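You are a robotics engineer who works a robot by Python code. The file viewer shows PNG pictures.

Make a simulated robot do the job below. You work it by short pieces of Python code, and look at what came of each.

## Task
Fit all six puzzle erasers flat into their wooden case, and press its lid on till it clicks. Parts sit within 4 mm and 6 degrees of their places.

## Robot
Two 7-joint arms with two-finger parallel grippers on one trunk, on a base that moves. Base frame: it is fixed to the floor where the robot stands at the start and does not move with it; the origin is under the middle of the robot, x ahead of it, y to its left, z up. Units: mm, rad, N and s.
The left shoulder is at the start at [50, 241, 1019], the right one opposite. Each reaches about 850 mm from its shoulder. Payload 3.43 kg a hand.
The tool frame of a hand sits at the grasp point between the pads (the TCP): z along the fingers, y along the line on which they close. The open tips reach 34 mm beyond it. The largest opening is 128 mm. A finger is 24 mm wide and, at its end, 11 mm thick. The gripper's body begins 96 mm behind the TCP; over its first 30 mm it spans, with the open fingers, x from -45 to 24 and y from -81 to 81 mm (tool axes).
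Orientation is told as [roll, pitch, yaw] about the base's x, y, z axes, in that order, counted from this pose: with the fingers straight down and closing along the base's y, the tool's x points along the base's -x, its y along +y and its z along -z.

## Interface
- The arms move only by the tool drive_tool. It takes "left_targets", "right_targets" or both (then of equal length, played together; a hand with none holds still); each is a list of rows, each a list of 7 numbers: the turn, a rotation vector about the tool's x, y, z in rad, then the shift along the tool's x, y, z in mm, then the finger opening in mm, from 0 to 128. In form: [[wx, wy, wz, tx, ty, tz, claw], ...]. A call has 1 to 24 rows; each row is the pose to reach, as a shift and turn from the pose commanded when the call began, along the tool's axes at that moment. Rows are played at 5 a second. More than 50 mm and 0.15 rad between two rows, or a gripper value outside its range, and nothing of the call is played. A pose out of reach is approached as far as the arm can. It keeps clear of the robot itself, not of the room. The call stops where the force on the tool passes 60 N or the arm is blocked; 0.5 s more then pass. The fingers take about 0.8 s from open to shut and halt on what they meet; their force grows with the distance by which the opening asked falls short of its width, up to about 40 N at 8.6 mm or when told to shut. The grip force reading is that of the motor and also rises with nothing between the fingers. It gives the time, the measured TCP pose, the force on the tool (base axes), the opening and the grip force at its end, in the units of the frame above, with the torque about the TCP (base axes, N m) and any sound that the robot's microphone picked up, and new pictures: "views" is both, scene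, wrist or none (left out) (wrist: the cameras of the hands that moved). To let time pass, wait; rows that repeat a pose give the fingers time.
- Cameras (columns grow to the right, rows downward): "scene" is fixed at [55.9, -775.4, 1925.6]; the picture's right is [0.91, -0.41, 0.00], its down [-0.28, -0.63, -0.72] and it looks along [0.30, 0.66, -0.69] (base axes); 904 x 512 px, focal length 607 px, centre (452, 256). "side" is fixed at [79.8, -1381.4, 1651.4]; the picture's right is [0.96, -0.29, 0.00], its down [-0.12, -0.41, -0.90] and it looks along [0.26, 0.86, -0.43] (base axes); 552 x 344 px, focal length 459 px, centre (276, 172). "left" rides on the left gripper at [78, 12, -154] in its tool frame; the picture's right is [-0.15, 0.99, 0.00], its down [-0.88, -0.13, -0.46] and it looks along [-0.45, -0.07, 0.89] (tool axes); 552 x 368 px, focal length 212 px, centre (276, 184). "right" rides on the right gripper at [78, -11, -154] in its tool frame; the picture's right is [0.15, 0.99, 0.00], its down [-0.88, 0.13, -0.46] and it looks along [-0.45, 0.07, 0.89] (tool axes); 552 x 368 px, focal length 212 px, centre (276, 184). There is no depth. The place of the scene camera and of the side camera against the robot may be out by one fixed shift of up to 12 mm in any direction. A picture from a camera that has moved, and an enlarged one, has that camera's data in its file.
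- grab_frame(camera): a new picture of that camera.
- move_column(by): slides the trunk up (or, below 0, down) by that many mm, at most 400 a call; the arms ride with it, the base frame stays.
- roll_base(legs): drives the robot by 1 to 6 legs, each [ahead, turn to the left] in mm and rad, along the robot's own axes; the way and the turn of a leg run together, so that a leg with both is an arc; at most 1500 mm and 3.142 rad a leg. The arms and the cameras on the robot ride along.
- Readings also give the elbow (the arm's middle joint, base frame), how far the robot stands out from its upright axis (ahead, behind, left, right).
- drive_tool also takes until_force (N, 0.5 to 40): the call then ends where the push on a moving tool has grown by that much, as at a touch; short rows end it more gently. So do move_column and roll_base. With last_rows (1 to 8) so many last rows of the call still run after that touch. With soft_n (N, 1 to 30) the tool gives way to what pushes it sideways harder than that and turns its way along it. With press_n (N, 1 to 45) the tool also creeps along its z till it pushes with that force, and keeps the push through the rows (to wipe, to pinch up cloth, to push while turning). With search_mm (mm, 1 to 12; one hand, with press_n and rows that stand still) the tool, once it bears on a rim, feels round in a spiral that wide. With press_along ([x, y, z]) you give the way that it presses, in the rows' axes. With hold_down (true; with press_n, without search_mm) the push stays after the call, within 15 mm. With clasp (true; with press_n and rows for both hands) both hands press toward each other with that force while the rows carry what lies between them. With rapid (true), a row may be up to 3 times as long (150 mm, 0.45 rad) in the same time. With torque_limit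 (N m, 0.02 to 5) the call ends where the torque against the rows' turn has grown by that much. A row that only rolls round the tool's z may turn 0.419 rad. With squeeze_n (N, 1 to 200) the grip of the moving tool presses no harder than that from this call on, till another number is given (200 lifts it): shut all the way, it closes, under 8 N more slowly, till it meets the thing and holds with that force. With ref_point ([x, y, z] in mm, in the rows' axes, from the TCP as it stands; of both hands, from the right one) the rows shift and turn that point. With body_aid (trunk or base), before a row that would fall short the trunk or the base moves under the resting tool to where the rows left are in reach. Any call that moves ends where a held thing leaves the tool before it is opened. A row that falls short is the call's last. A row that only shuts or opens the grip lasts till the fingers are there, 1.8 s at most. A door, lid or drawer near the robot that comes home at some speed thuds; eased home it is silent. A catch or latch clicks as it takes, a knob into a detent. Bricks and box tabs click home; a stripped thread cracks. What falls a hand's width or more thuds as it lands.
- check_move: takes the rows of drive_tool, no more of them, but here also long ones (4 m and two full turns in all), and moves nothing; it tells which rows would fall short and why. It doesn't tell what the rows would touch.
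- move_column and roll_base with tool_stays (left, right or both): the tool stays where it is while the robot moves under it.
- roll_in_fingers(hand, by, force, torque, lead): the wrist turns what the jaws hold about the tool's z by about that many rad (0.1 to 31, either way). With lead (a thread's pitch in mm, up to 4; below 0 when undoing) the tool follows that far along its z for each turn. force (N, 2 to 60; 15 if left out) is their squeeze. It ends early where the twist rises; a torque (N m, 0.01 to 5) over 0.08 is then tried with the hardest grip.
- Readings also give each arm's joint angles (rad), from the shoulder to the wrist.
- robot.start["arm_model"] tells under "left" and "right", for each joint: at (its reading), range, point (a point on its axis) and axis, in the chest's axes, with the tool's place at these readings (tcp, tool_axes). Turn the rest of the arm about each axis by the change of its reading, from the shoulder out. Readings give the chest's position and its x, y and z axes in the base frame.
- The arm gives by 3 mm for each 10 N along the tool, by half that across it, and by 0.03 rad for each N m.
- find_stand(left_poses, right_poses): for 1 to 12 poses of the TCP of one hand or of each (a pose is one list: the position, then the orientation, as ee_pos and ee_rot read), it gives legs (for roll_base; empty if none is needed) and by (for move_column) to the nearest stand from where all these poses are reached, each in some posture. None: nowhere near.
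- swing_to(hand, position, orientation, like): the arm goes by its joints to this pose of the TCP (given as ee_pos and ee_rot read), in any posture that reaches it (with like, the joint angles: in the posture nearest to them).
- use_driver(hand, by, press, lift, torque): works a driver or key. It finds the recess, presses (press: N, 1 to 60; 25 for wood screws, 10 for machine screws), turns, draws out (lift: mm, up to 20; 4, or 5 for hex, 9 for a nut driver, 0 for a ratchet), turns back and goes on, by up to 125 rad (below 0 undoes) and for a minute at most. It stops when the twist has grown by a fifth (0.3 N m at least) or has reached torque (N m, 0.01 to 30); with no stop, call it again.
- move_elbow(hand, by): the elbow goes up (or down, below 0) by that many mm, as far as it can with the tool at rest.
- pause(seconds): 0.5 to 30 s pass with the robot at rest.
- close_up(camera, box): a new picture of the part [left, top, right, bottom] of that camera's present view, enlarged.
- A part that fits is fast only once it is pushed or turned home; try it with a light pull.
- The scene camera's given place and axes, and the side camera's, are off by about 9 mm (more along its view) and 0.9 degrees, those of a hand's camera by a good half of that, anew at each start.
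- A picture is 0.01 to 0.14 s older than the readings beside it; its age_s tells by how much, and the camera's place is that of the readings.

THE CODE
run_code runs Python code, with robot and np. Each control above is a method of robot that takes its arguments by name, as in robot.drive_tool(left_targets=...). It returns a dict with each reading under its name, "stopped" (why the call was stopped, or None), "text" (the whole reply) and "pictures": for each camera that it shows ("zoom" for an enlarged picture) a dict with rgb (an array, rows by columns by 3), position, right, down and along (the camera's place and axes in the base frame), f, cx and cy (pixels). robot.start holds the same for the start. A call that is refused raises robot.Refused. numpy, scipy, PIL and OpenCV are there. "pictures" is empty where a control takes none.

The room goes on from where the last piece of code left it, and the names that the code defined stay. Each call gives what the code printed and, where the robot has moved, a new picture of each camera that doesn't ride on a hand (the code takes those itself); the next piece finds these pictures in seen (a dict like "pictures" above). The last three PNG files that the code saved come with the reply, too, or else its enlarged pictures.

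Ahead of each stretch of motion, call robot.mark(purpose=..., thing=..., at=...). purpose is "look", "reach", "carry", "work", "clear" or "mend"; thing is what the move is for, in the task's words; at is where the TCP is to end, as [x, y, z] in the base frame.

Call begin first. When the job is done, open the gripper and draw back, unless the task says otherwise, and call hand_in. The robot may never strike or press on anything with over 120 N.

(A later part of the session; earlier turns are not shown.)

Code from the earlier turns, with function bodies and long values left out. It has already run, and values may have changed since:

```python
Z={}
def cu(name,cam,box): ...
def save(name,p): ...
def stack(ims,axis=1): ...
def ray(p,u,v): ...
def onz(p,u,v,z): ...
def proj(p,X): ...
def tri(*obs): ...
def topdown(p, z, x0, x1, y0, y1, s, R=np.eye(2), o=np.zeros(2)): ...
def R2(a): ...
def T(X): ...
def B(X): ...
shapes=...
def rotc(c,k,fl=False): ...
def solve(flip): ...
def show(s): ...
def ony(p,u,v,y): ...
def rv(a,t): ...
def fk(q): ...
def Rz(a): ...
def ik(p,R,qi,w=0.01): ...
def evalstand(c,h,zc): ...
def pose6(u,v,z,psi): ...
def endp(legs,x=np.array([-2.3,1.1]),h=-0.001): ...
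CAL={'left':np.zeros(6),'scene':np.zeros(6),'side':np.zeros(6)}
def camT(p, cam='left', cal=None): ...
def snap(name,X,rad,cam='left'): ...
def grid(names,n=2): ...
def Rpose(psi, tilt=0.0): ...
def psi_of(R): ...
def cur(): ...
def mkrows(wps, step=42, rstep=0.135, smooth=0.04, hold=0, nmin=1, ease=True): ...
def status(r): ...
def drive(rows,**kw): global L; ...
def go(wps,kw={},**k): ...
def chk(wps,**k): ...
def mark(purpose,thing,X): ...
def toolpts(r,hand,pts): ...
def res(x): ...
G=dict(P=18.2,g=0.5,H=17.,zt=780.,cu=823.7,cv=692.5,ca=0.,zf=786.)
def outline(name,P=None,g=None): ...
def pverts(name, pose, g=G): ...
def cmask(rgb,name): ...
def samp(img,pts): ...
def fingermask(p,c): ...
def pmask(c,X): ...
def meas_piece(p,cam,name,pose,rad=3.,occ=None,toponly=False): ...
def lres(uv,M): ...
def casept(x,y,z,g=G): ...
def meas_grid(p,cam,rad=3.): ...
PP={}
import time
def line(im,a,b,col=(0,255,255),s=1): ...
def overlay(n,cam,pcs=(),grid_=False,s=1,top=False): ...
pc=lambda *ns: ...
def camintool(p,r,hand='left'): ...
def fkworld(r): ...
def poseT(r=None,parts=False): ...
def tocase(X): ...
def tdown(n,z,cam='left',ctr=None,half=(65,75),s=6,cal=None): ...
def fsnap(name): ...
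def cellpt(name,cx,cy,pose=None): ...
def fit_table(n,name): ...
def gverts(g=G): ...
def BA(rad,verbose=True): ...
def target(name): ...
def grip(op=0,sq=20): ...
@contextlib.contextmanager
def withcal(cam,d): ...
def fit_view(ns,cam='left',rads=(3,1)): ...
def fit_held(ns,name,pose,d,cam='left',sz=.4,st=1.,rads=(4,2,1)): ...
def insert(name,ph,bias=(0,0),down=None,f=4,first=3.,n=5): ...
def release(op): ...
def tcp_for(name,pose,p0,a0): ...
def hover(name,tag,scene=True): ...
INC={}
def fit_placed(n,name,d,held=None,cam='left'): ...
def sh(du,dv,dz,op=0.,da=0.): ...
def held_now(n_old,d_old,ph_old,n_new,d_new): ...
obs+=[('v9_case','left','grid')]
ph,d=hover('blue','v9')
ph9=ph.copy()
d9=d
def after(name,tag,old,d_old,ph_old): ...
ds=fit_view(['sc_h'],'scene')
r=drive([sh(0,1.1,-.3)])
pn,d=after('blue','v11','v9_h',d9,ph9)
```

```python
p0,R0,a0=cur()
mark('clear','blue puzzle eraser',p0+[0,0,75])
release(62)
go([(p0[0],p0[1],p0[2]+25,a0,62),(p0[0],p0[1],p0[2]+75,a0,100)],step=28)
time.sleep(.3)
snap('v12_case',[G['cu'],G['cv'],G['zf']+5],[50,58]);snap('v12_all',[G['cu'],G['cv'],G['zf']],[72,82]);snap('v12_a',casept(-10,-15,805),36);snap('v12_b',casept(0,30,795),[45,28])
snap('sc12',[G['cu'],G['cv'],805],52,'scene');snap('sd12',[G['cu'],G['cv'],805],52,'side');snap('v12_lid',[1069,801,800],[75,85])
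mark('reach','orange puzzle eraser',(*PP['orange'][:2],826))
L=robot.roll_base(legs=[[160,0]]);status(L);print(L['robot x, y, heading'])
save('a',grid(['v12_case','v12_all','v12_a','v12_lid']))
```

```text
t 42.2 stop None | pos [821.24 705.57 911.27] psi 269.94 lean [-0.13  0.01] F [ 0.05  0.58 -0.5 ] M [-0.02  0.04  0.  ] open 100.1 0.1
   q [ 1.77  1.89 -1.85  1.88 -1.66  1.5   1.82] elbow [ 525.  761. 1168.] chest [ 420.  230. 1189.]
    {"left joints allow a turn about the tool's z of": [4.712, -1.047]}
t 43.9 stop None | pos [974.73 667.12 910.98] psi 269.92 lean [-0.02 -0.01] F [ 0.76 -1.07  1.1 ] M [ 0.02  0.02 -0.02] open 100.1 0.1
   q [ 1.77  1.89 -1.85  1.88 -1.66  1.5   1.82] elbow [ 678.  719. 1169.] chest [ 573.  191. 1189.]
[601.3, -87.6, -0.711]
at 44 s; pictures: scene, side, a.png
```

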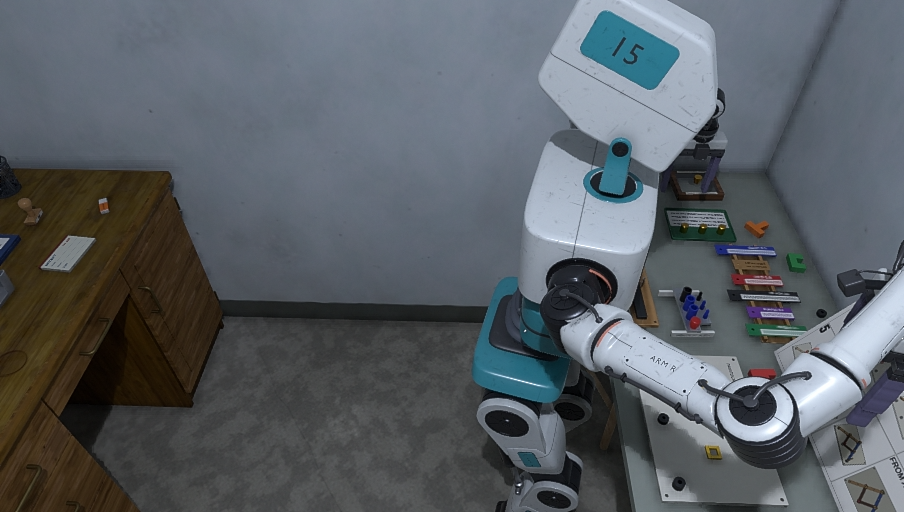

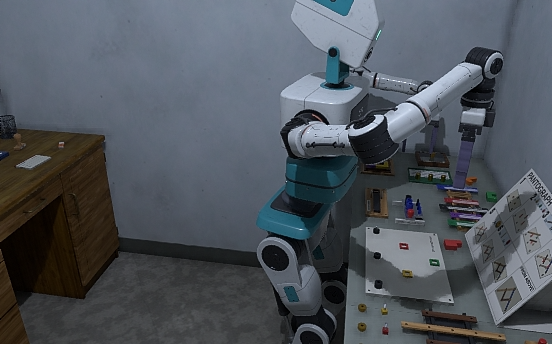

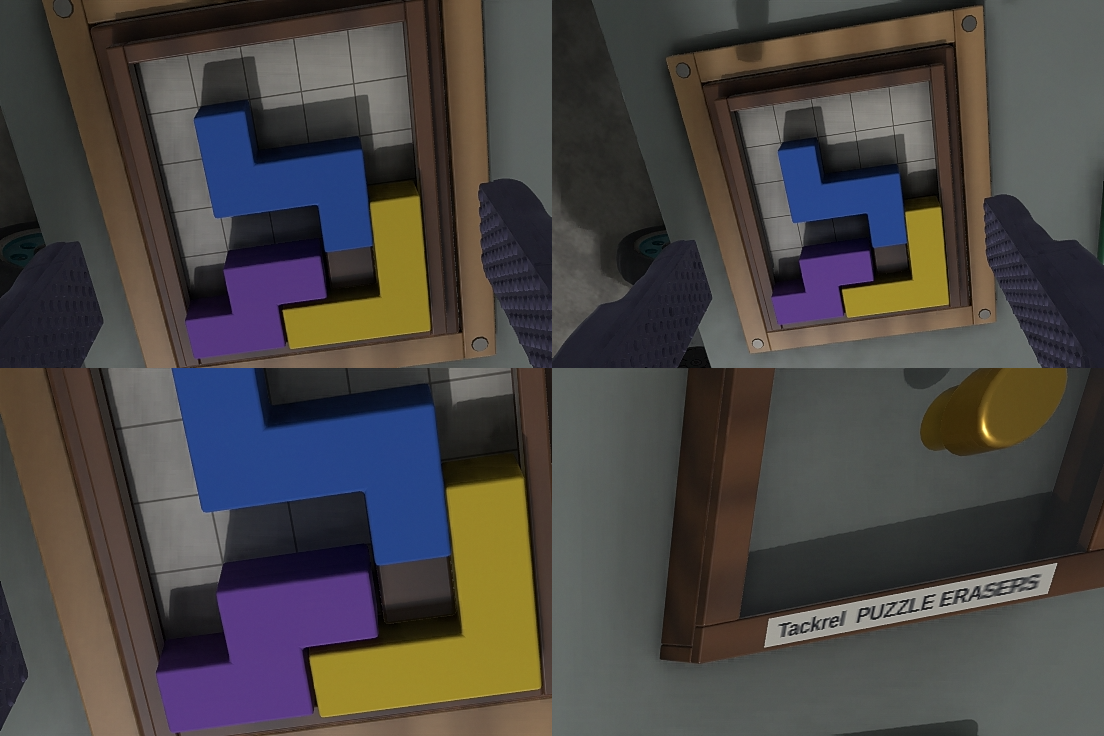

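```python
d12=fit_view(['v12_case','v12_a','v12_b'])
for k in('yellow','purple','blue'):
    INC[k]=fit_placed('v12_case',k,d12);fit_placed('v12_a',k,d12)
ds=fit_view(['sc12'],'scene')
for k in('yellow','purple','blue'): fit_placed('sc12',k,ds,cam='scene')
def drawtop(n,d,pcs,z=None,s=8,half=(52,60),cam='left'):
    im=tdown(n,G['zf']+G['H'] if z is None else z,cam,None,half,s,CAL[cam]+d).copy()
    im=np.clip(255*(im/255.)**.7,0,255).astype(np.uint8)
    for name,pose,col in pcs:
        V=np.array([tocase(x) for x in pverts(name,[*pose[:3],0])]);V=V[:len(V)//2];uv=np.c_[(half[1]-V[:,1])*s+.5,(half[0]-V[:,0])*s+.5]
        for i in range(len(uv)): line(im,uv[i],uv[(i+1)%len(uv)],col)
    return im
save('a',drawtop('v12_case',d12,[(k,target(k),(255,255,255)) for k in shapes]))
snap('v13_o',[*PP['orange'][:2],790],40);snap('v13_g',[*PP['green'][:2],790],60);snap('v13_lid',[1069,801,800],[75,85])
save('b',grid(['v13_o','v13_g','v13_lid','v13_lid_full']))
po=PP['orange'];go_=cellpt('orange',1,1);psi=270+po[2];ZG=826.7
w=[(*go_,ZG+45,psi,70),(*go_,ZG,psi,70)]
chk(w,step=30)
pg=PP['green'];gg=pg[:2]+R2(np.radians(pg[2]))@[-3,0]
chk([(*gg,880,360+pg[2],70),(*gg,826,360+pg[2],70)])
```

```text
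view [ 0.26  0.01  0.4   0.06  1.11 -1.59] 153 rms 0.020
placed yellow err [-0.28 -0.16  0.06] 86 rms 0.09
placed yellow err [-0.2  -0.13  0.  ] 73 rms 0.08
placed purple err [-0.64  0.81  0.16] 56 rms 0.17
placed purple err [-0.64  0.85  0.23] 44 rms 0.08
placed blue err [0.14 0.53 0.34] 83 rms 0.20
placed blue err [0.13 0.55 0.32] 83 rms 0.19
view [ 2.08  3.76 -0.79  1.4  -0.85 -2.54] 36 rms 0.060
placed yellow err [-0.22  0.48  0.16] 51 rms 0.06
placed purple err [-0.55  1.41  0.19] 36 rms 0.05
placed blue err [0.29 1.28 0.15] 53 rms 0.09
11 every row is in reach
13 left hand would fall short: row 10, 11, 12, 13 (row 10: joint 3, 7 at its end (1 is at the shoulder); short by 28.0 mm and 0.122 rad; another posture of the arm reaches the last pose; with body_aid the robot looks for a place from which the rows are in reach)
at 44 s; pictures: scene, side, a.png, b.png
```

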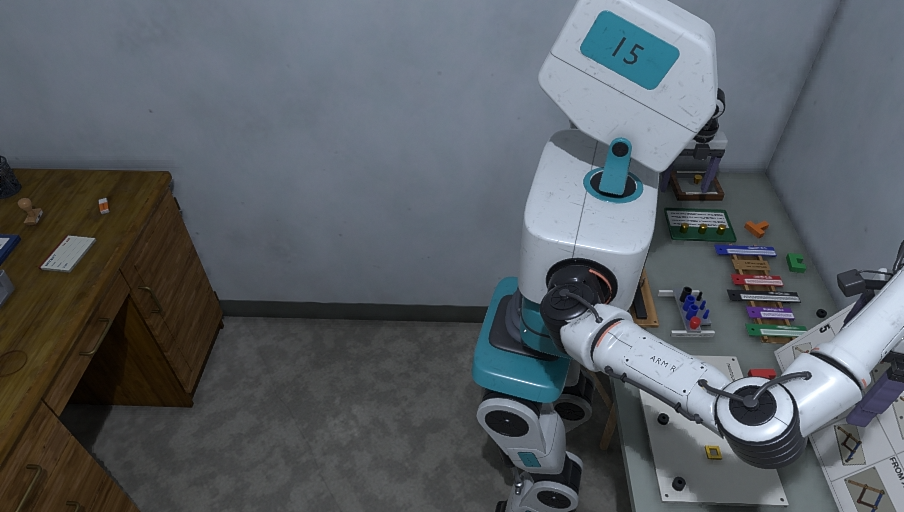

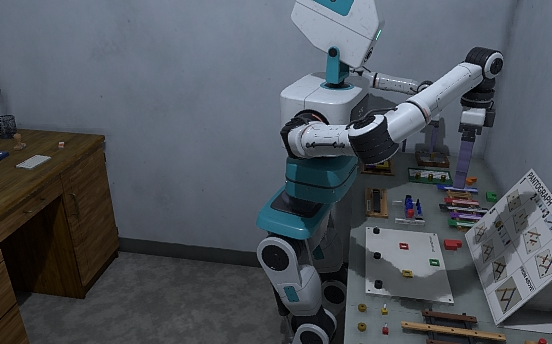

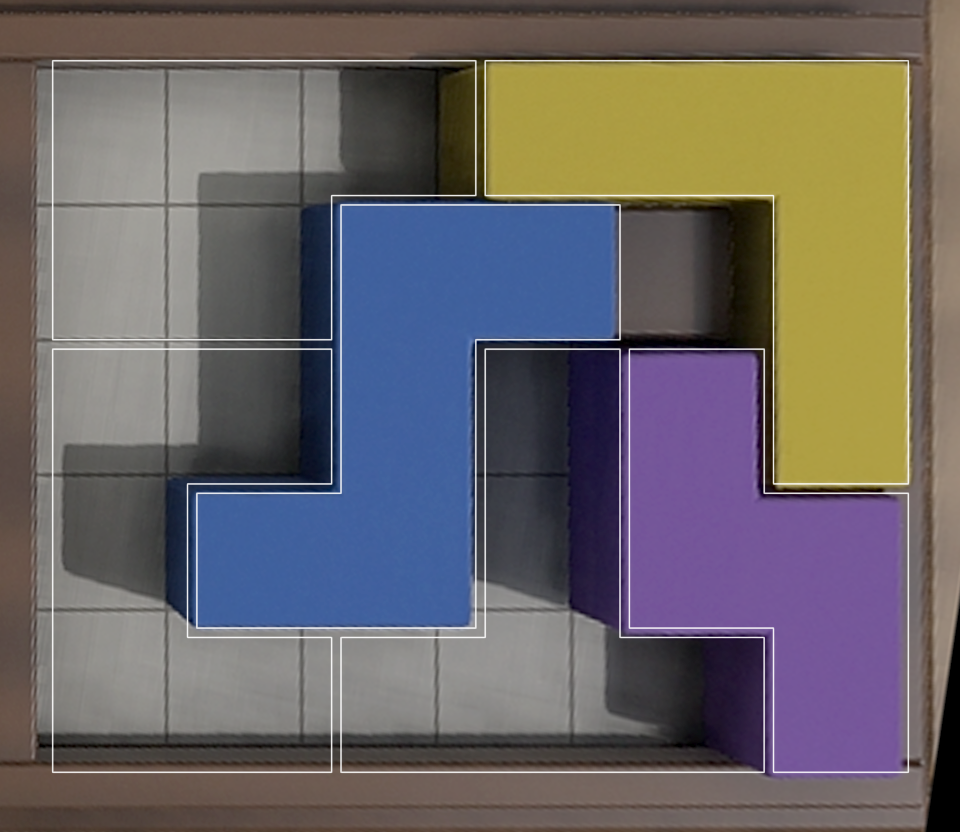

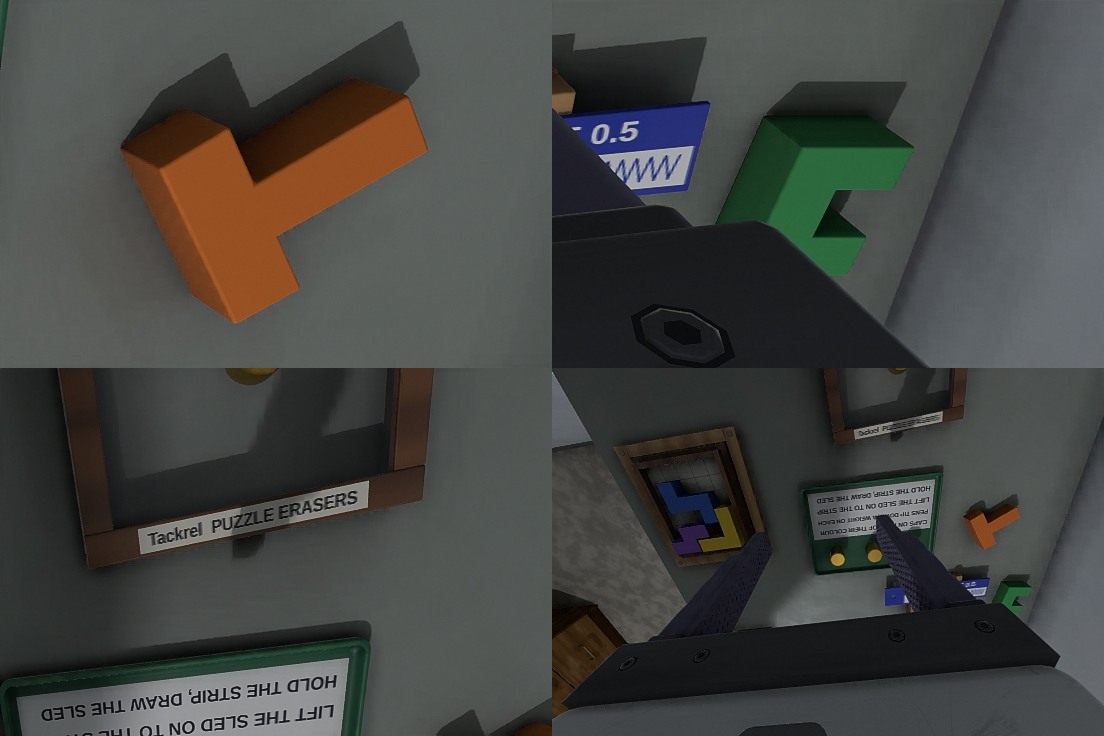

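```python
snap('v13_case',[G['cu'],G['cv'],G['zf']+5],[50,58])
obs+=[('v13_o','left','orange'),('v13_g','left','green'),('v13_case','left','grid'),('v12_case','left','grid'),('v12_b','left','grid'),('v10_case','left','grid'),('v11_case','left','grid')]
BA(3,False);BA(1.2,False);print(CAL['left'],{k:round(float(v),2) for k,v in G.items()},PP)
po=PP['orange'];go_=cellpt('orange',1,1);psi=270+po[2];ZG=G['zt']+17.1+34-5.7
mark('reach','orange puzzle eraser',(*go_,ZG))
go([(*go_,ZG+45,psi,70),(*go_,ZG,psi,70)],step=30)
```

```text
[ 5.96 -0.03  5.26  3.05  0.29 -0.09] {'P': 18.02, 'g': 0.59, 'H': 17.12, 'zt': 781.25, 'cu': 820.24, 'cv': 693.89, 'ca': -0.09, 'zf': 792.98, 'Pg': 18.02, 'fa': 12.02, 'fb': 1.06} {'blue': array([918.98, 430.1 ,   8.29]), 'green': array([1246.16,  481.32,   -8.7 ]), 'red': array([1044.57,  120.02,    2.62]), 'orange': array([1189.53,  613.62,   29.11]), 'yellow': array([786.36, 546.46,   1.4 ]), 'purple': array([869.84, 549.66, -16.24])}
t 46.7 stop None | pos [1196.82  616.93  825.93] psi 299.07 lean [0.26 0.05] F [-0.04 -0.13  0.6 ] M [-0.01 -0.03 -0.02] open 69.8 0.1
   q [ 1.47  1.02 -1.92  0.86 -1.32  1.21  2.13] elbow [ 917.  613. 1161.] chest [ 573.  191. 1189.]
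    {"left joints allow a turn about the tool's z of": [5.061, -0.873]}
at 47 s; pictures: scene, side, 261_zoom.png
```

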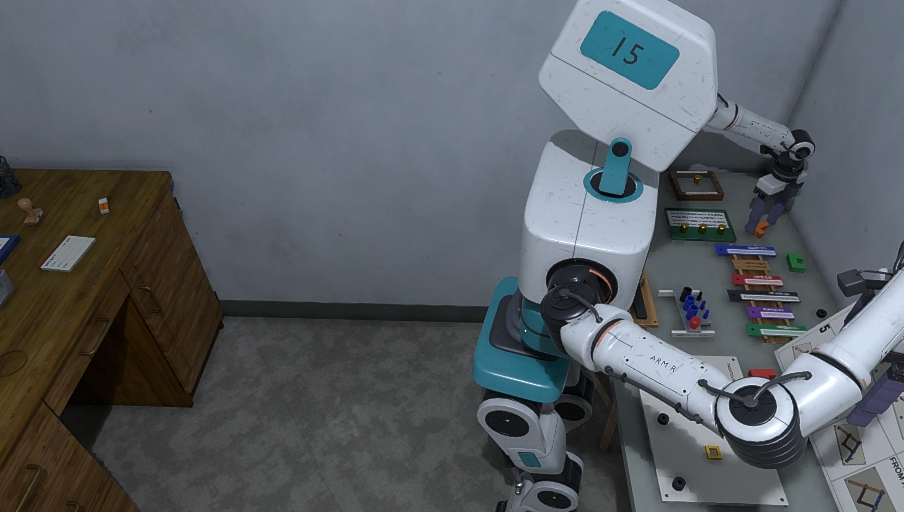

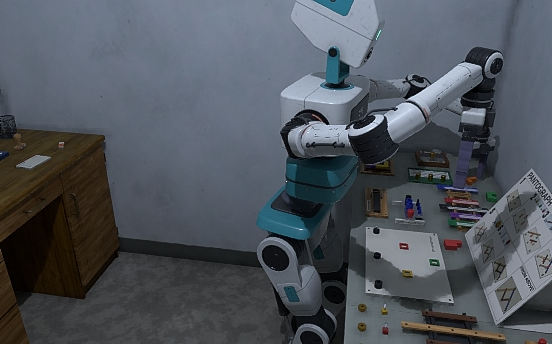

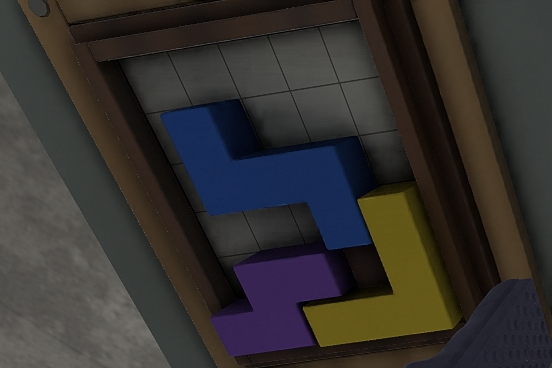

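```python
snap('v14_o',[*po[:2],790],38);pq=fit_table('v14_o','orange')
p0,R0,a0=cur();off=R2(-np.radians(pq[2]))@(p0[:2]-cellpt('orange',1,1,pq));print('offset',off,a0-270-pq[2],'depth',G['zt']+17.1+34-p0[2])
snap('v14_g',[*PP['green'][:2],790],60);snap('sc_o',[*po[:2],805],45,'scene')
c=camT(Z['v13_g']);print('back edge',onz(c,1003-552,2,781),onz(c,885-552,325,781))
save('a',stack([grid(['v14_o','v14_o_full']),Z['sc_o']['rgb']],0))
```

```text
orange [1189.57  612.48   29.  ] 136 rms 0.24
offset [1.29 0.37] 0.07315831835576603 depth 6.417884810468877
back edge [1298.5   543.06  781.  ] [1299.09  406.32  781.  ]
at 47 s; pictures: a.png
```

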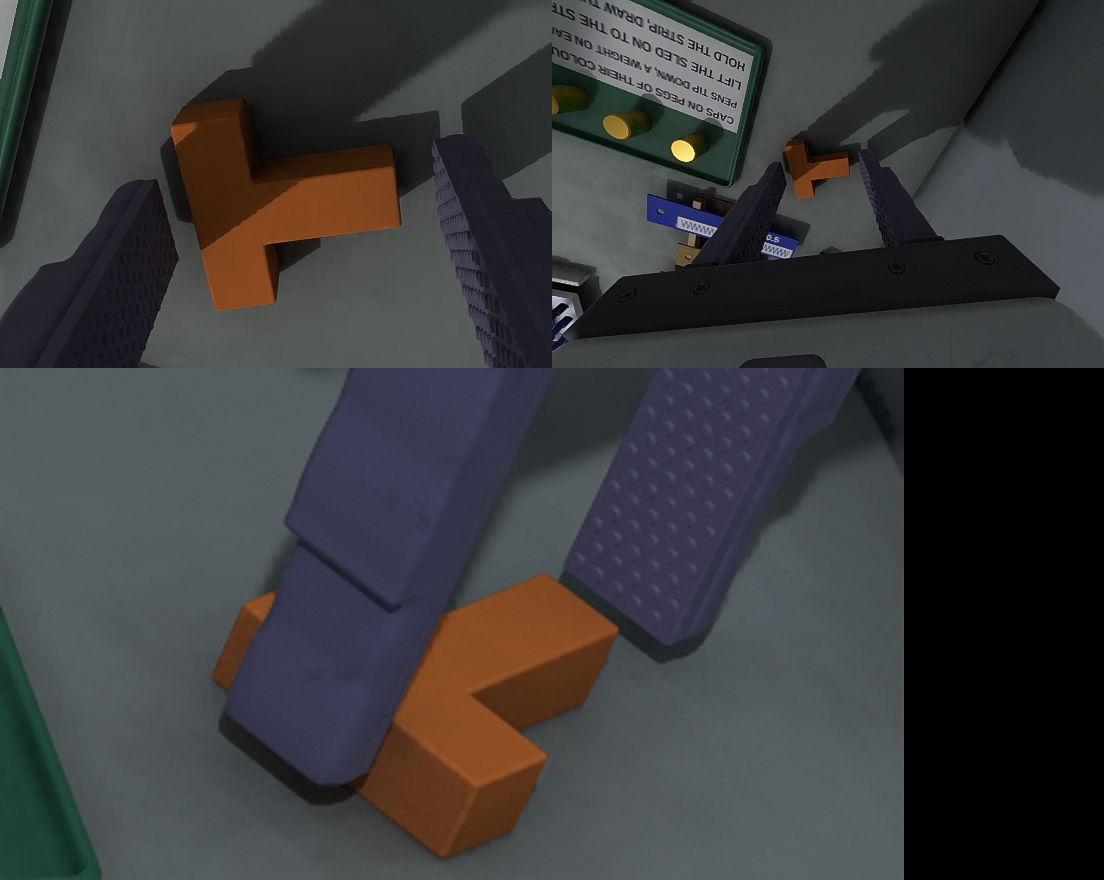

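```python
z1=poseT()[0][2]
r=drive([[0,0,0,0,-1.2,0,0]],squeeze_n=20);status(r)
zg=(poseT()[0][2]+z1)/2;p0,R0,a0=cur()
snap('v15_o',[*po[:2],790],38);pq=fit_table('v15_o','orange')
tg,at=tcp_for('orange',pq,p0,a0);dz=G['zf']-G['zt'];tg=tg+[-.25,.7]
w=[(p0[0],p0[1],zg+55,a0,0),(*tg,zg+68,at,0),(*tg,zg+dz+21,at,0)]
ck=robot.check_move(left_targets=mkrows(w,step=32,smooth=.03))['text'];print(ck)
if 50<L['left_opening']<55 and L['left_grasp_force']>10 and 'every row' in ck:
    mark('carry','orange puzzle eraser',(*tg,zg+dz+6))
    go(w,step=32,smooth=.03)
```

```text
t 47.9 stop None | pos [1195.72  616.19  825.9 ] psi 299.08 lean [-0.17 -0.22] F [-0.58  0.49  0.7 ] M [0.01 0.   0.  ] open 52.8 11.8
   q [ 1.47  1.03 -1.92  0.89 -1.32  1.2   2.15] elbow [ 913.  619. 1165.] chest [ 573.  191. 1189.]
    {"left joints allow a turn about the tool's z of": [5.061, -0.873]}
orange [1190.14  613.     28.94] 98 rms 0.13
every row is in reach
t 51.8 stop None | pos [800.76 684.27 860.56] psi 270.16 lean [0.55 0.32] F [ 0.18 -0.13  0.2 ] M [ 0.03 -0.02 -0.02] open 52.2 18.5
   q [ 1.55  2.44 -1.9   2.21 -1.77  1.29  1.61] elbow [ 517.  675. 1186.] chest [ 574.  190. 1187.]
    {"left joints allow a turn about the tool's z of": [4.538, -1.396]}
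at 52 s; pictures: scene, side, 274_zoom.png
```

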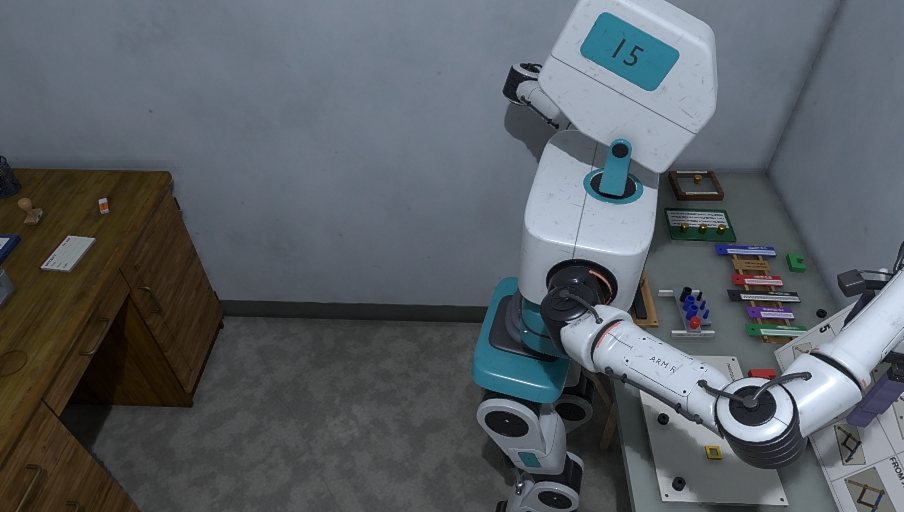

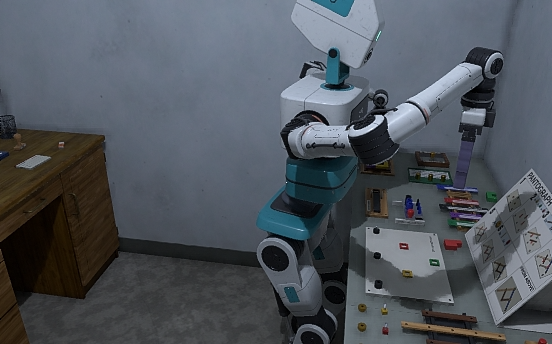

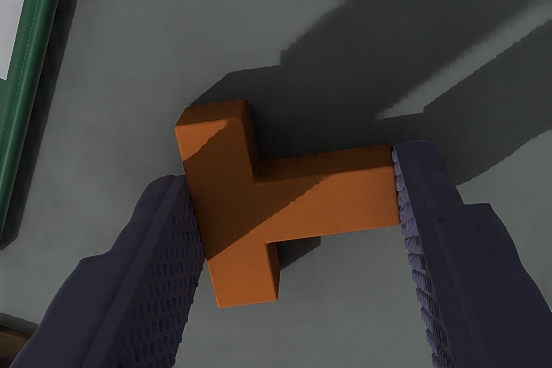

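```python
ph,d=hover('orange','v16',scene=False)
for k in('yellow','purple','blue'): print(fit_placed('v16_case',k,d,('orange',ph))-INC[k])
```

```text
view [-0.    0.66  0.32 -0.92  0.35 -2.98] 56 rms 0.021
orange [793.2  684.16   0.26 815.99   0.29   0.21] 193 rms 0.15 err [-1.8  -0.76  0.36] above floor 23.0
placed yellow err [-0.24 -0.41 -0.36] 40 rms 0.09
[-0.05 -0.35 -0.4 ]
placed purple err [0.7  0.81 0.17] 42 rms 0.06
[ 1.25 -0.11  0.02]
placed blue err [0.32 0.73 0.73] 72 rms 0.32
[0.08 0.09 0.41]
at 52 s; pictures: a.png, b.png
```

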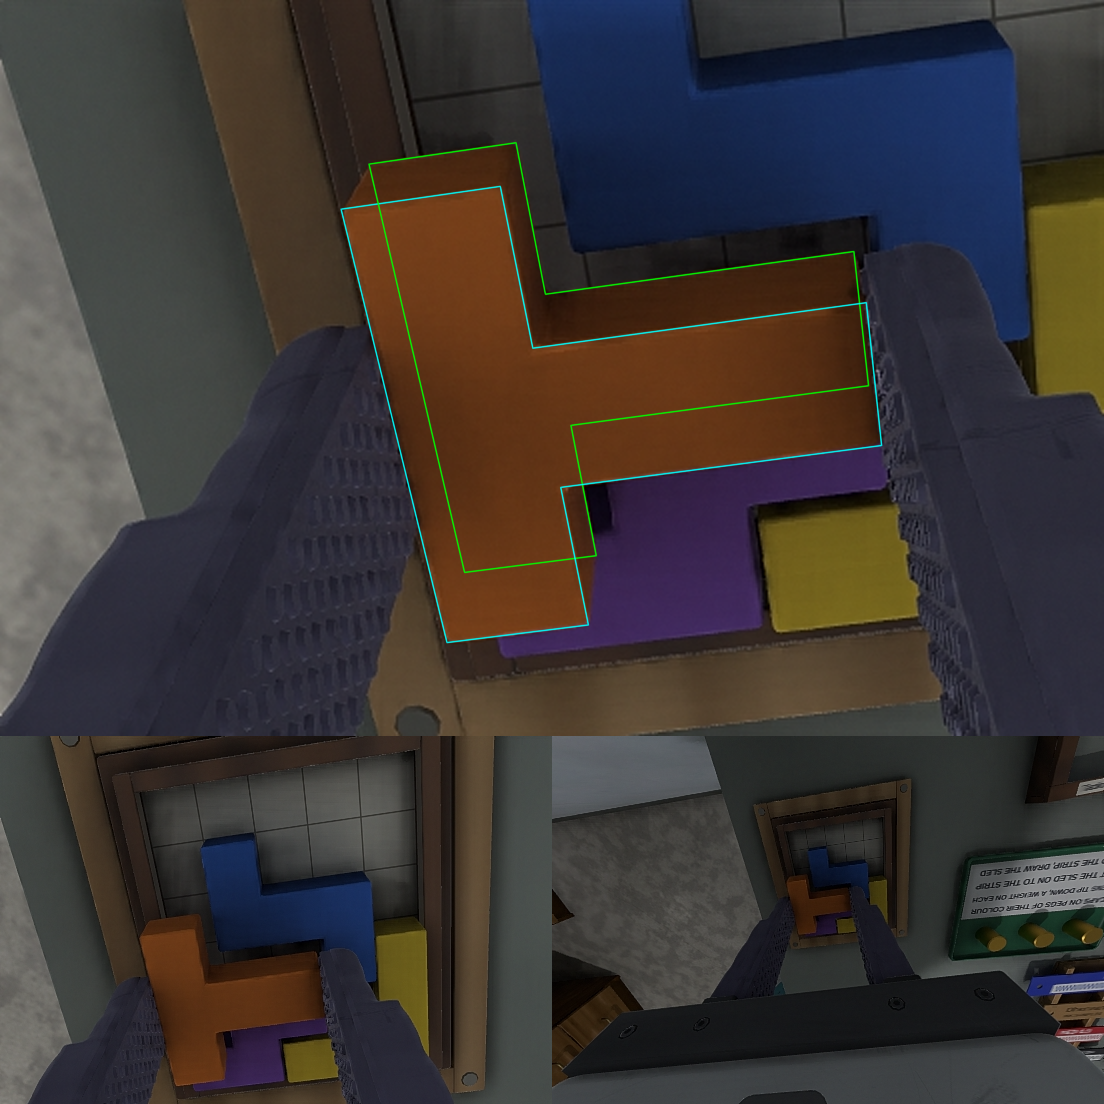

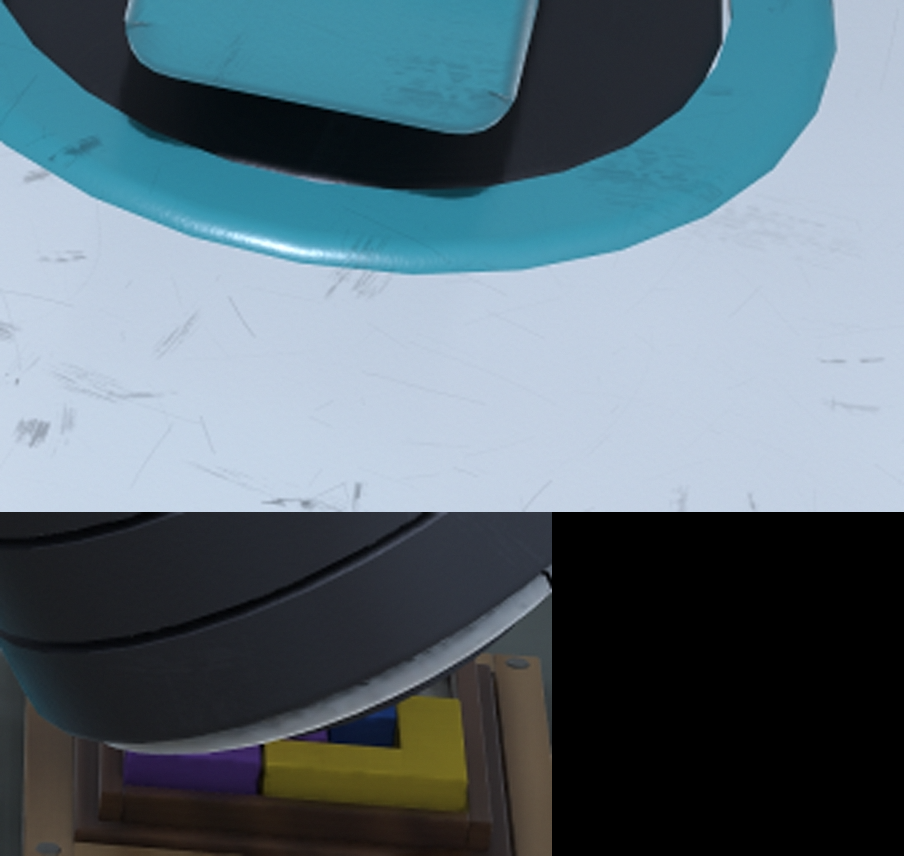

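```python
ph16,d16=ph.copy(),d.copy()
def align(name,pn,bias,zabove,gain=1.):
    global p0,R0,a0
    p0,R0,a0=cur();t=target(name)+bias;da=t[2]-pn[2]
    xy=(t[:2]+R2(np.radians(da))@(p0[:2]-pn[:2])-p0[:2])*gain;dz=G['zf']+zabove-pn[3]
    n=max(1,int(np.ceil(abs(dz)/3.2)));print('shift',xy,da,dz)
    rows=[sh(*xy,dz*(k+1)/n,0.,da) for k in range(n)]
    if abs(dz)>7 and np.abs(xy).max()>.25: rows=[sh(*xy,-.5,0.,da)]+rows
    r=drive(rows,until_force=4);status(r)
align('orange',ph,np.array([-.25,.7,.2]),19)
```

```text
shift [1.55 1.44] -0.15525252260511785 -4.003844557792604
t 52.6 stop None | pos [801.43 686.19 856.45] psi 269.72 lean [0.19 0.35] F [ 0.13 -0.04 -0.9 ] M [-0.   -0.01  0.02] open 52.2 18.3
   q [ 1.5   2.42 -1.93  2.19 -1.78  1.22  1.61] elbow [ 523.  676. 1201.] chest [ 573.  189. 1194.]
    {"left joints allow a turn about the tool's z of": [4.538, -1.396]}
at 53 s; pictures: scene, side
```

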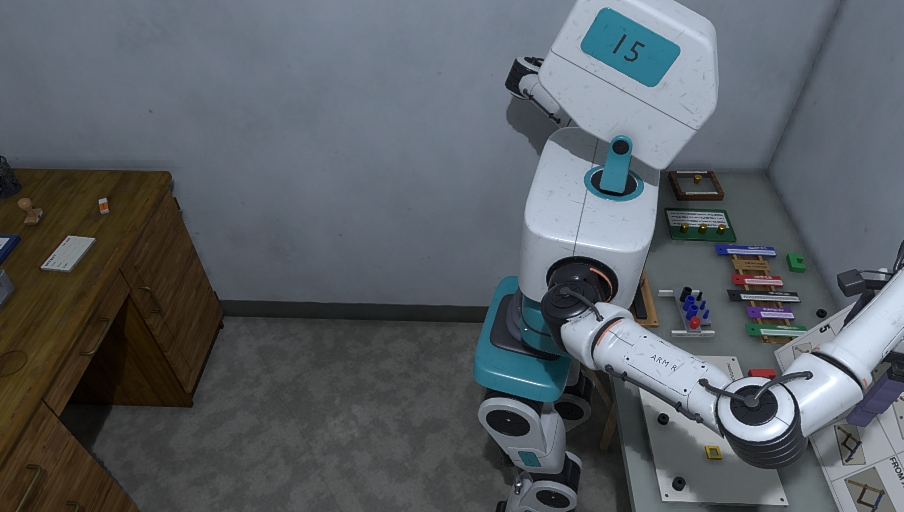

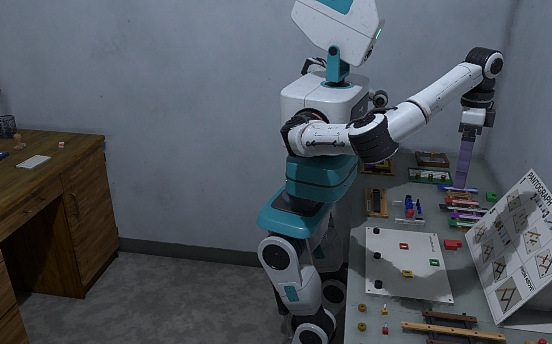

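```python
def after(name,tag,old,d_old,ph_old):
    snap(tag+'_h',[*target(name)[:2],805],36);snap(tag+'_case',[G['cu'],G['cv'],G['zf']+5],[50,58])
    d=fit_view([tag+'_h',tag+'_case']);pn=held_now(old,d_old,ph_old,tag+'_h',d);print('now err',pn[:3]-target(name),'above floor',pn[3]-G['zf'])
    snap('sd_h',[G['cu'],G['cv'],805],52,'side')
    save('a',grid([tag+'_h',tag+'_case','sd_h']));return pn,d
pn,d=after('orange','v17','v16_h',d16,ph16)
```

```text
view [ 0.5   0.77 -0.17 -0.57  1.24 -0.57] 57 rms 0.017
now err [-0.58  1.33 -0.14] above floor 18.636375016704278
at 53 s; pictures: a.png
```

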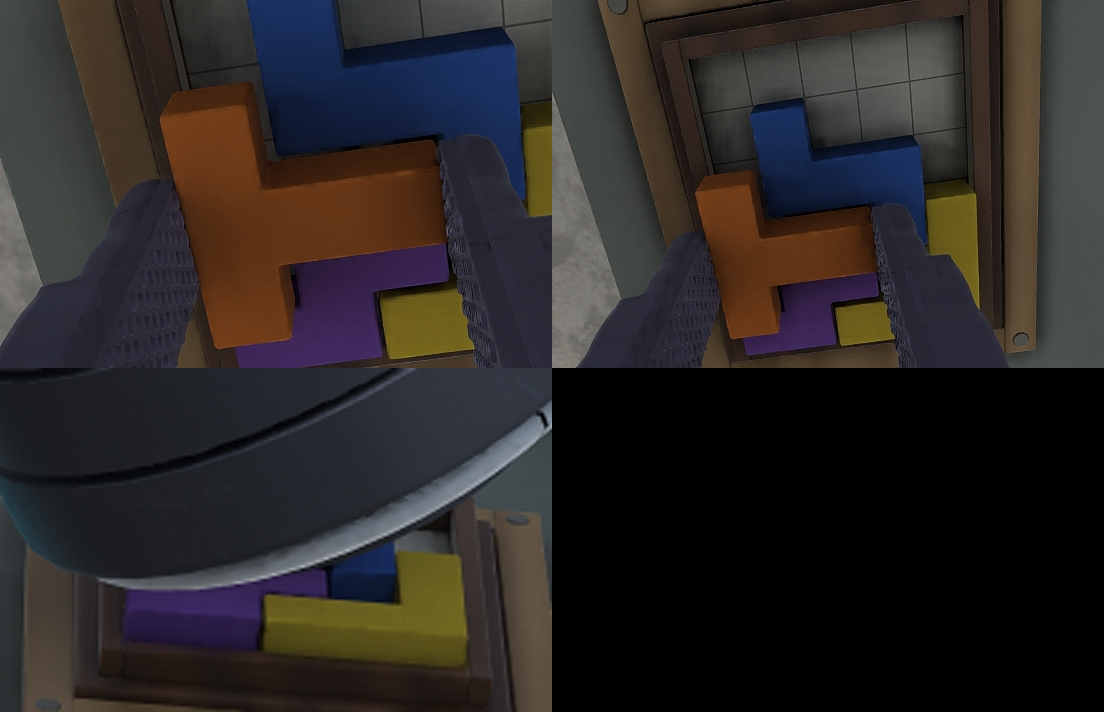

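```python
align('orange',pn,np.array([-.2,.75,.1]),7.0)
```

```text
shift [ 0.38 -0.55] 0.24240572271750532 -11.636375016704278
t 53.9 stop stopped in row 4 (left hand): the force on the tool changed by as much as was asked; the commanded pose now lies on the row's line, as far along as the tool got | pos [802.82 685.97 853.39] psi 270.24 lean [0.14 0.38] F [-0.   -0.22 -0.4 ] M [ 0.02 -0.01 -0.02] open 52.2 18.8
   q [ 1.51  2.41 -1.94  2.19 -1.78  1.21  1.62] elbow [ 526.  676. 1201.] chest [ 573.  189. 1194.]
    {"left joints allow a turn about the tool's z of": [4.538, -1.396], 'stopped in row 4 (left hand)': "the force on the tool changed by as much as was asked; the commanded pose now lies on the row's line, as far along as the tool got"}
at 54 s; pictures: scene, side
```

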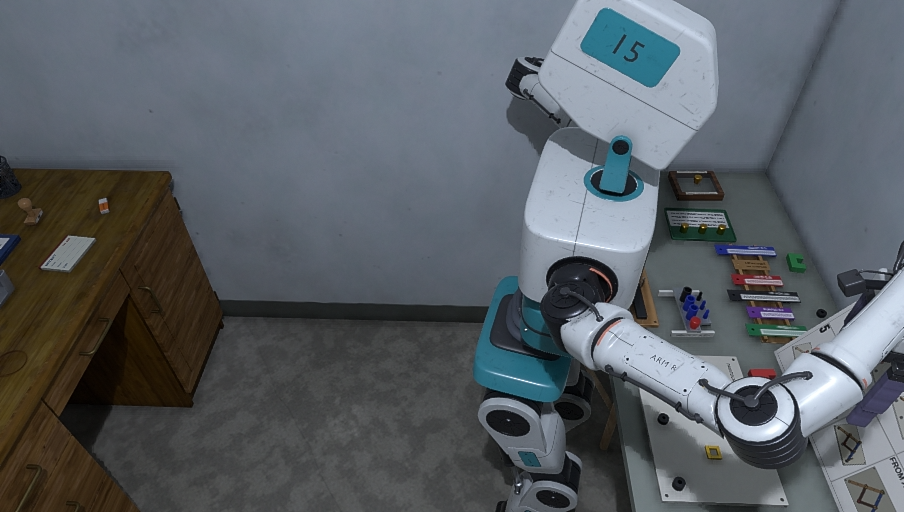

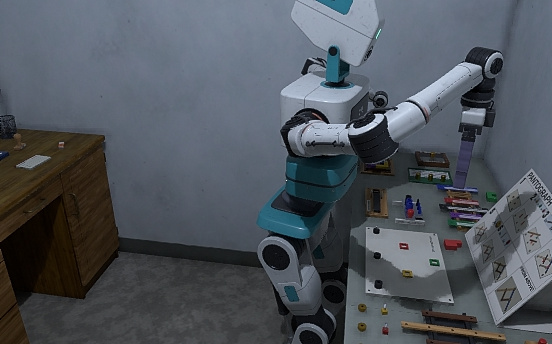

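```python
pn,d=after('orange','v18','v16_h',d16,ph16)
```

```text
view [-1.31  0.6   0.18  0.23 -0.89 -1.07] 61 rms 0.111
now err [0.15 1.27 0.32] above floor 15.999676615022054
at 54 s; pictures: a.png
```

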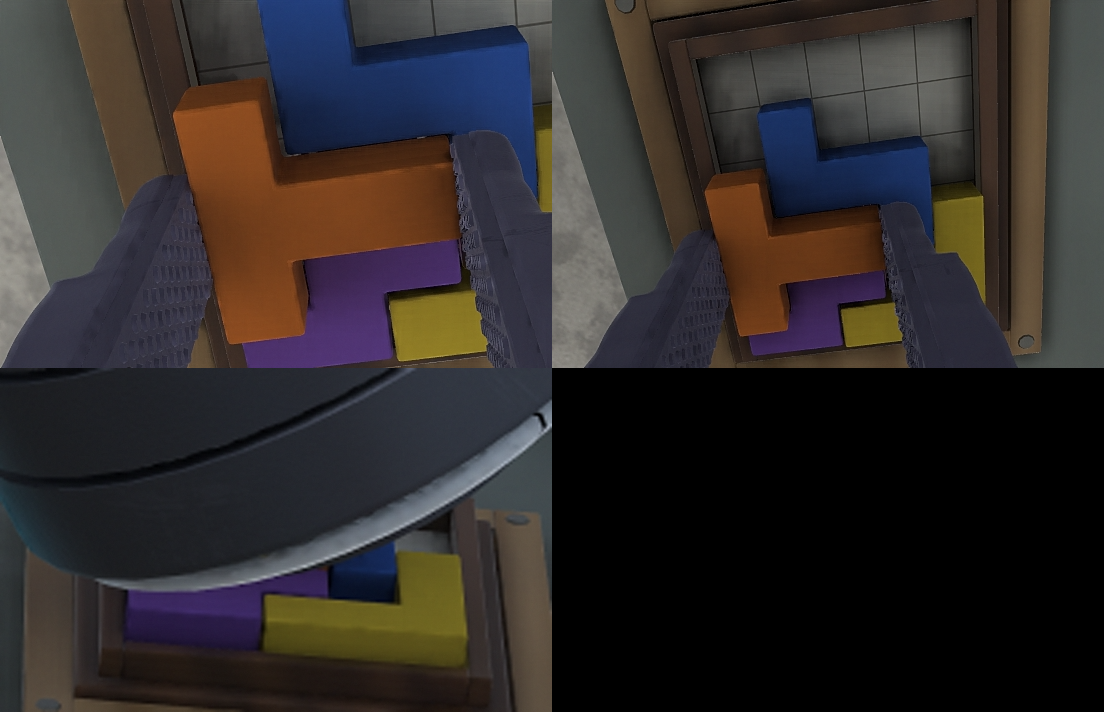

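```python
pn,d=after('orange','v19','v16_h',d16,ph16)
ph=fit_held(['v19_h','v19_case'],'orange',pn,d,st=3)
for k in('yellow','purple','blue'): print(fit_placed('v19_case',k,d,('orange',ph))-INC[k])
def gam(im,g=.6): return np.clip(255*(im/255.)**g,0,255).astype(np.uint8)
snap('j1',casept(-25,-25,810),13);snap('j2',casept(0,-3,810),13);snap('j3',casept(-27,8,810),13);snap('j4',casept(-20,-40,805),13,'side')
save('a',gam(grid(['j1','j2','j3','j4'])))
with withcal('left',d): save('b',gam(overlay('v19_h','left',[('orange',pn)]+[(k,[*INC[k],G['zf']]) for k in INC],False,2,top=True)))
```

```text
view [-1.32  0.56  0.28  0.17 -0.8  -1.04] 55 rms 0.114
now err [0.16 1.25 0.32] above floor 15.891828691116984
orange [795.25 686.03  -0.06 808.96   1.19   0.8 ] 189 rms 0.24 err [0.24 1.11 0.03] above floor 16.0
placed yellow err [-0.3  -0.12 -0.18] 38 rms 0.05
[-0.11 -0.06 -0.22]
placed purple err [ 0.82  1.06 -0.14] 43 rms 0.19
[ 1.37  0.14 -0.29]
placed blue err [0.47 0.01 0.78] 31 rms 0.25
[ 0.23 -0.63  0.46]
at 54 s; pictures: a.png, b.png
```

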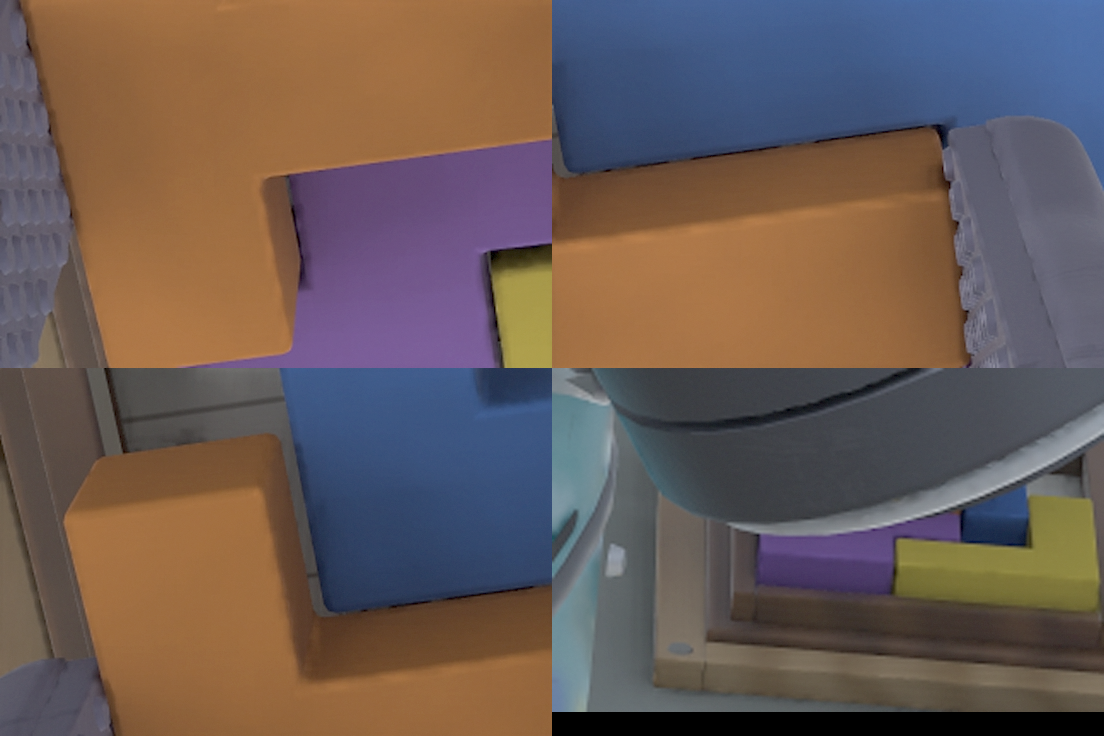

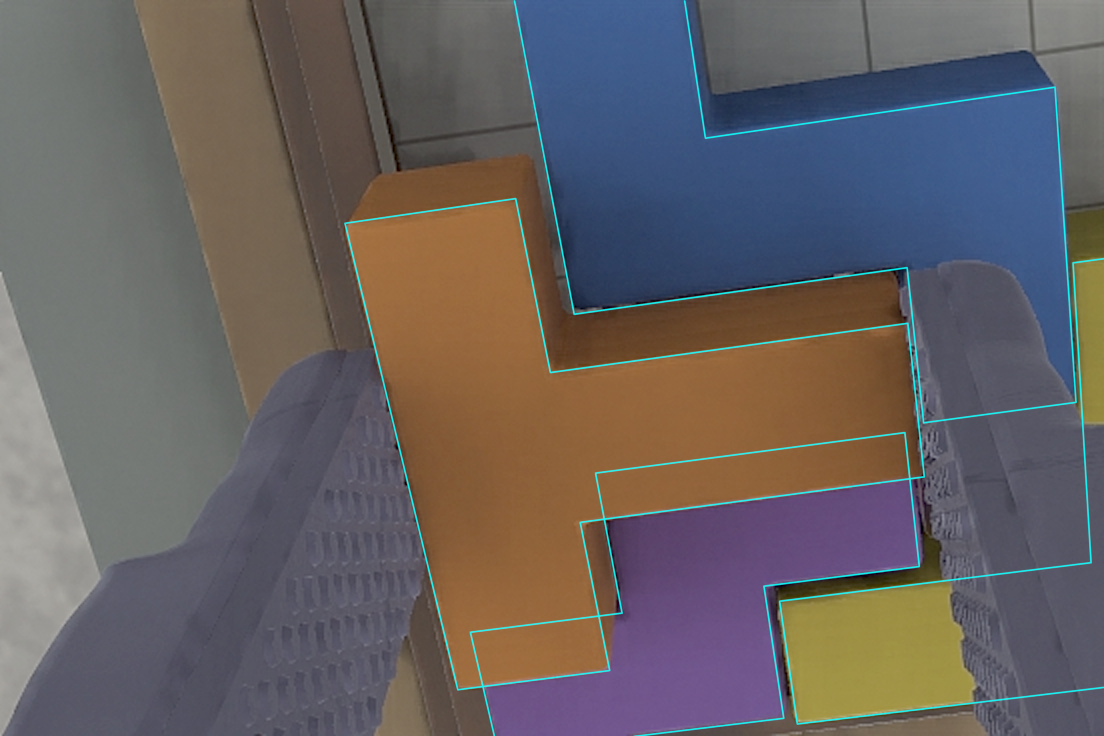

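```python
p0,R0,a0=cur()
r=drive([sh(-.6,-.7,.8),sh(-.6,-.7,0),sh(-.6,-.7,-2),sh(-.6,-.7,-4),sh(-.4,-.7,-6.5),sh(-.4,-.7,-9)],until_force=4);status(r)
```

```text
t 55.4 stop None | pos [802.36 685.37 845.67] psi 270.27 lean [0.09 0.36] F [-0.27  0.09 -0.5 ] M [-0.01  0.03  0.  ] open 52.2 18.1
   q [ 1.51  2.4  -1.97  2.18 -1.8   1.19  1.64] elbow [ 526.  680. 1197.] chest [ 573.  189. 1194.]
    {"left joints allow a turn about the tool's z of": [4.712, -1.396]}
at 55 s; pictures: scene, side
```

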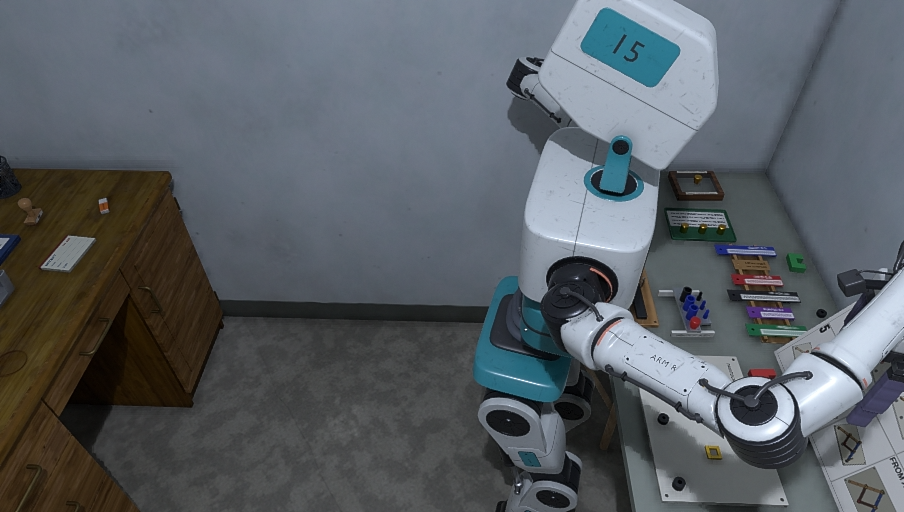

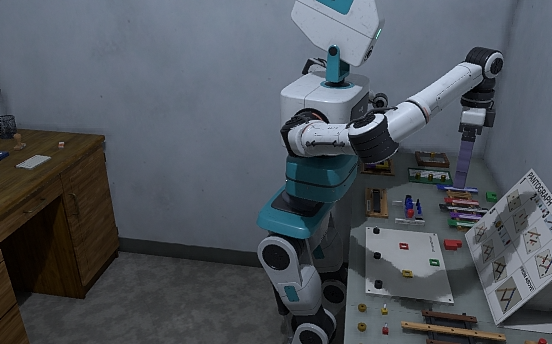

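```python
pn,d=after('orange','v20','v16_h',d16,ph16)
with withcal('left',d): save('b',gam(overlay('v20_h','left',[('orange',pn)]+[(k,[*INC[k],G['zf']]) for k in INC],False,2,top=True)))
```

```text
view [-0.8   0.97  0.98 -1.2  -0.42 -1.39] 51 rms 0.016
now err [0.02 0.37 0.39] above floor 7.723685364760968
at 55 s; pictures: a.png, b.png
```

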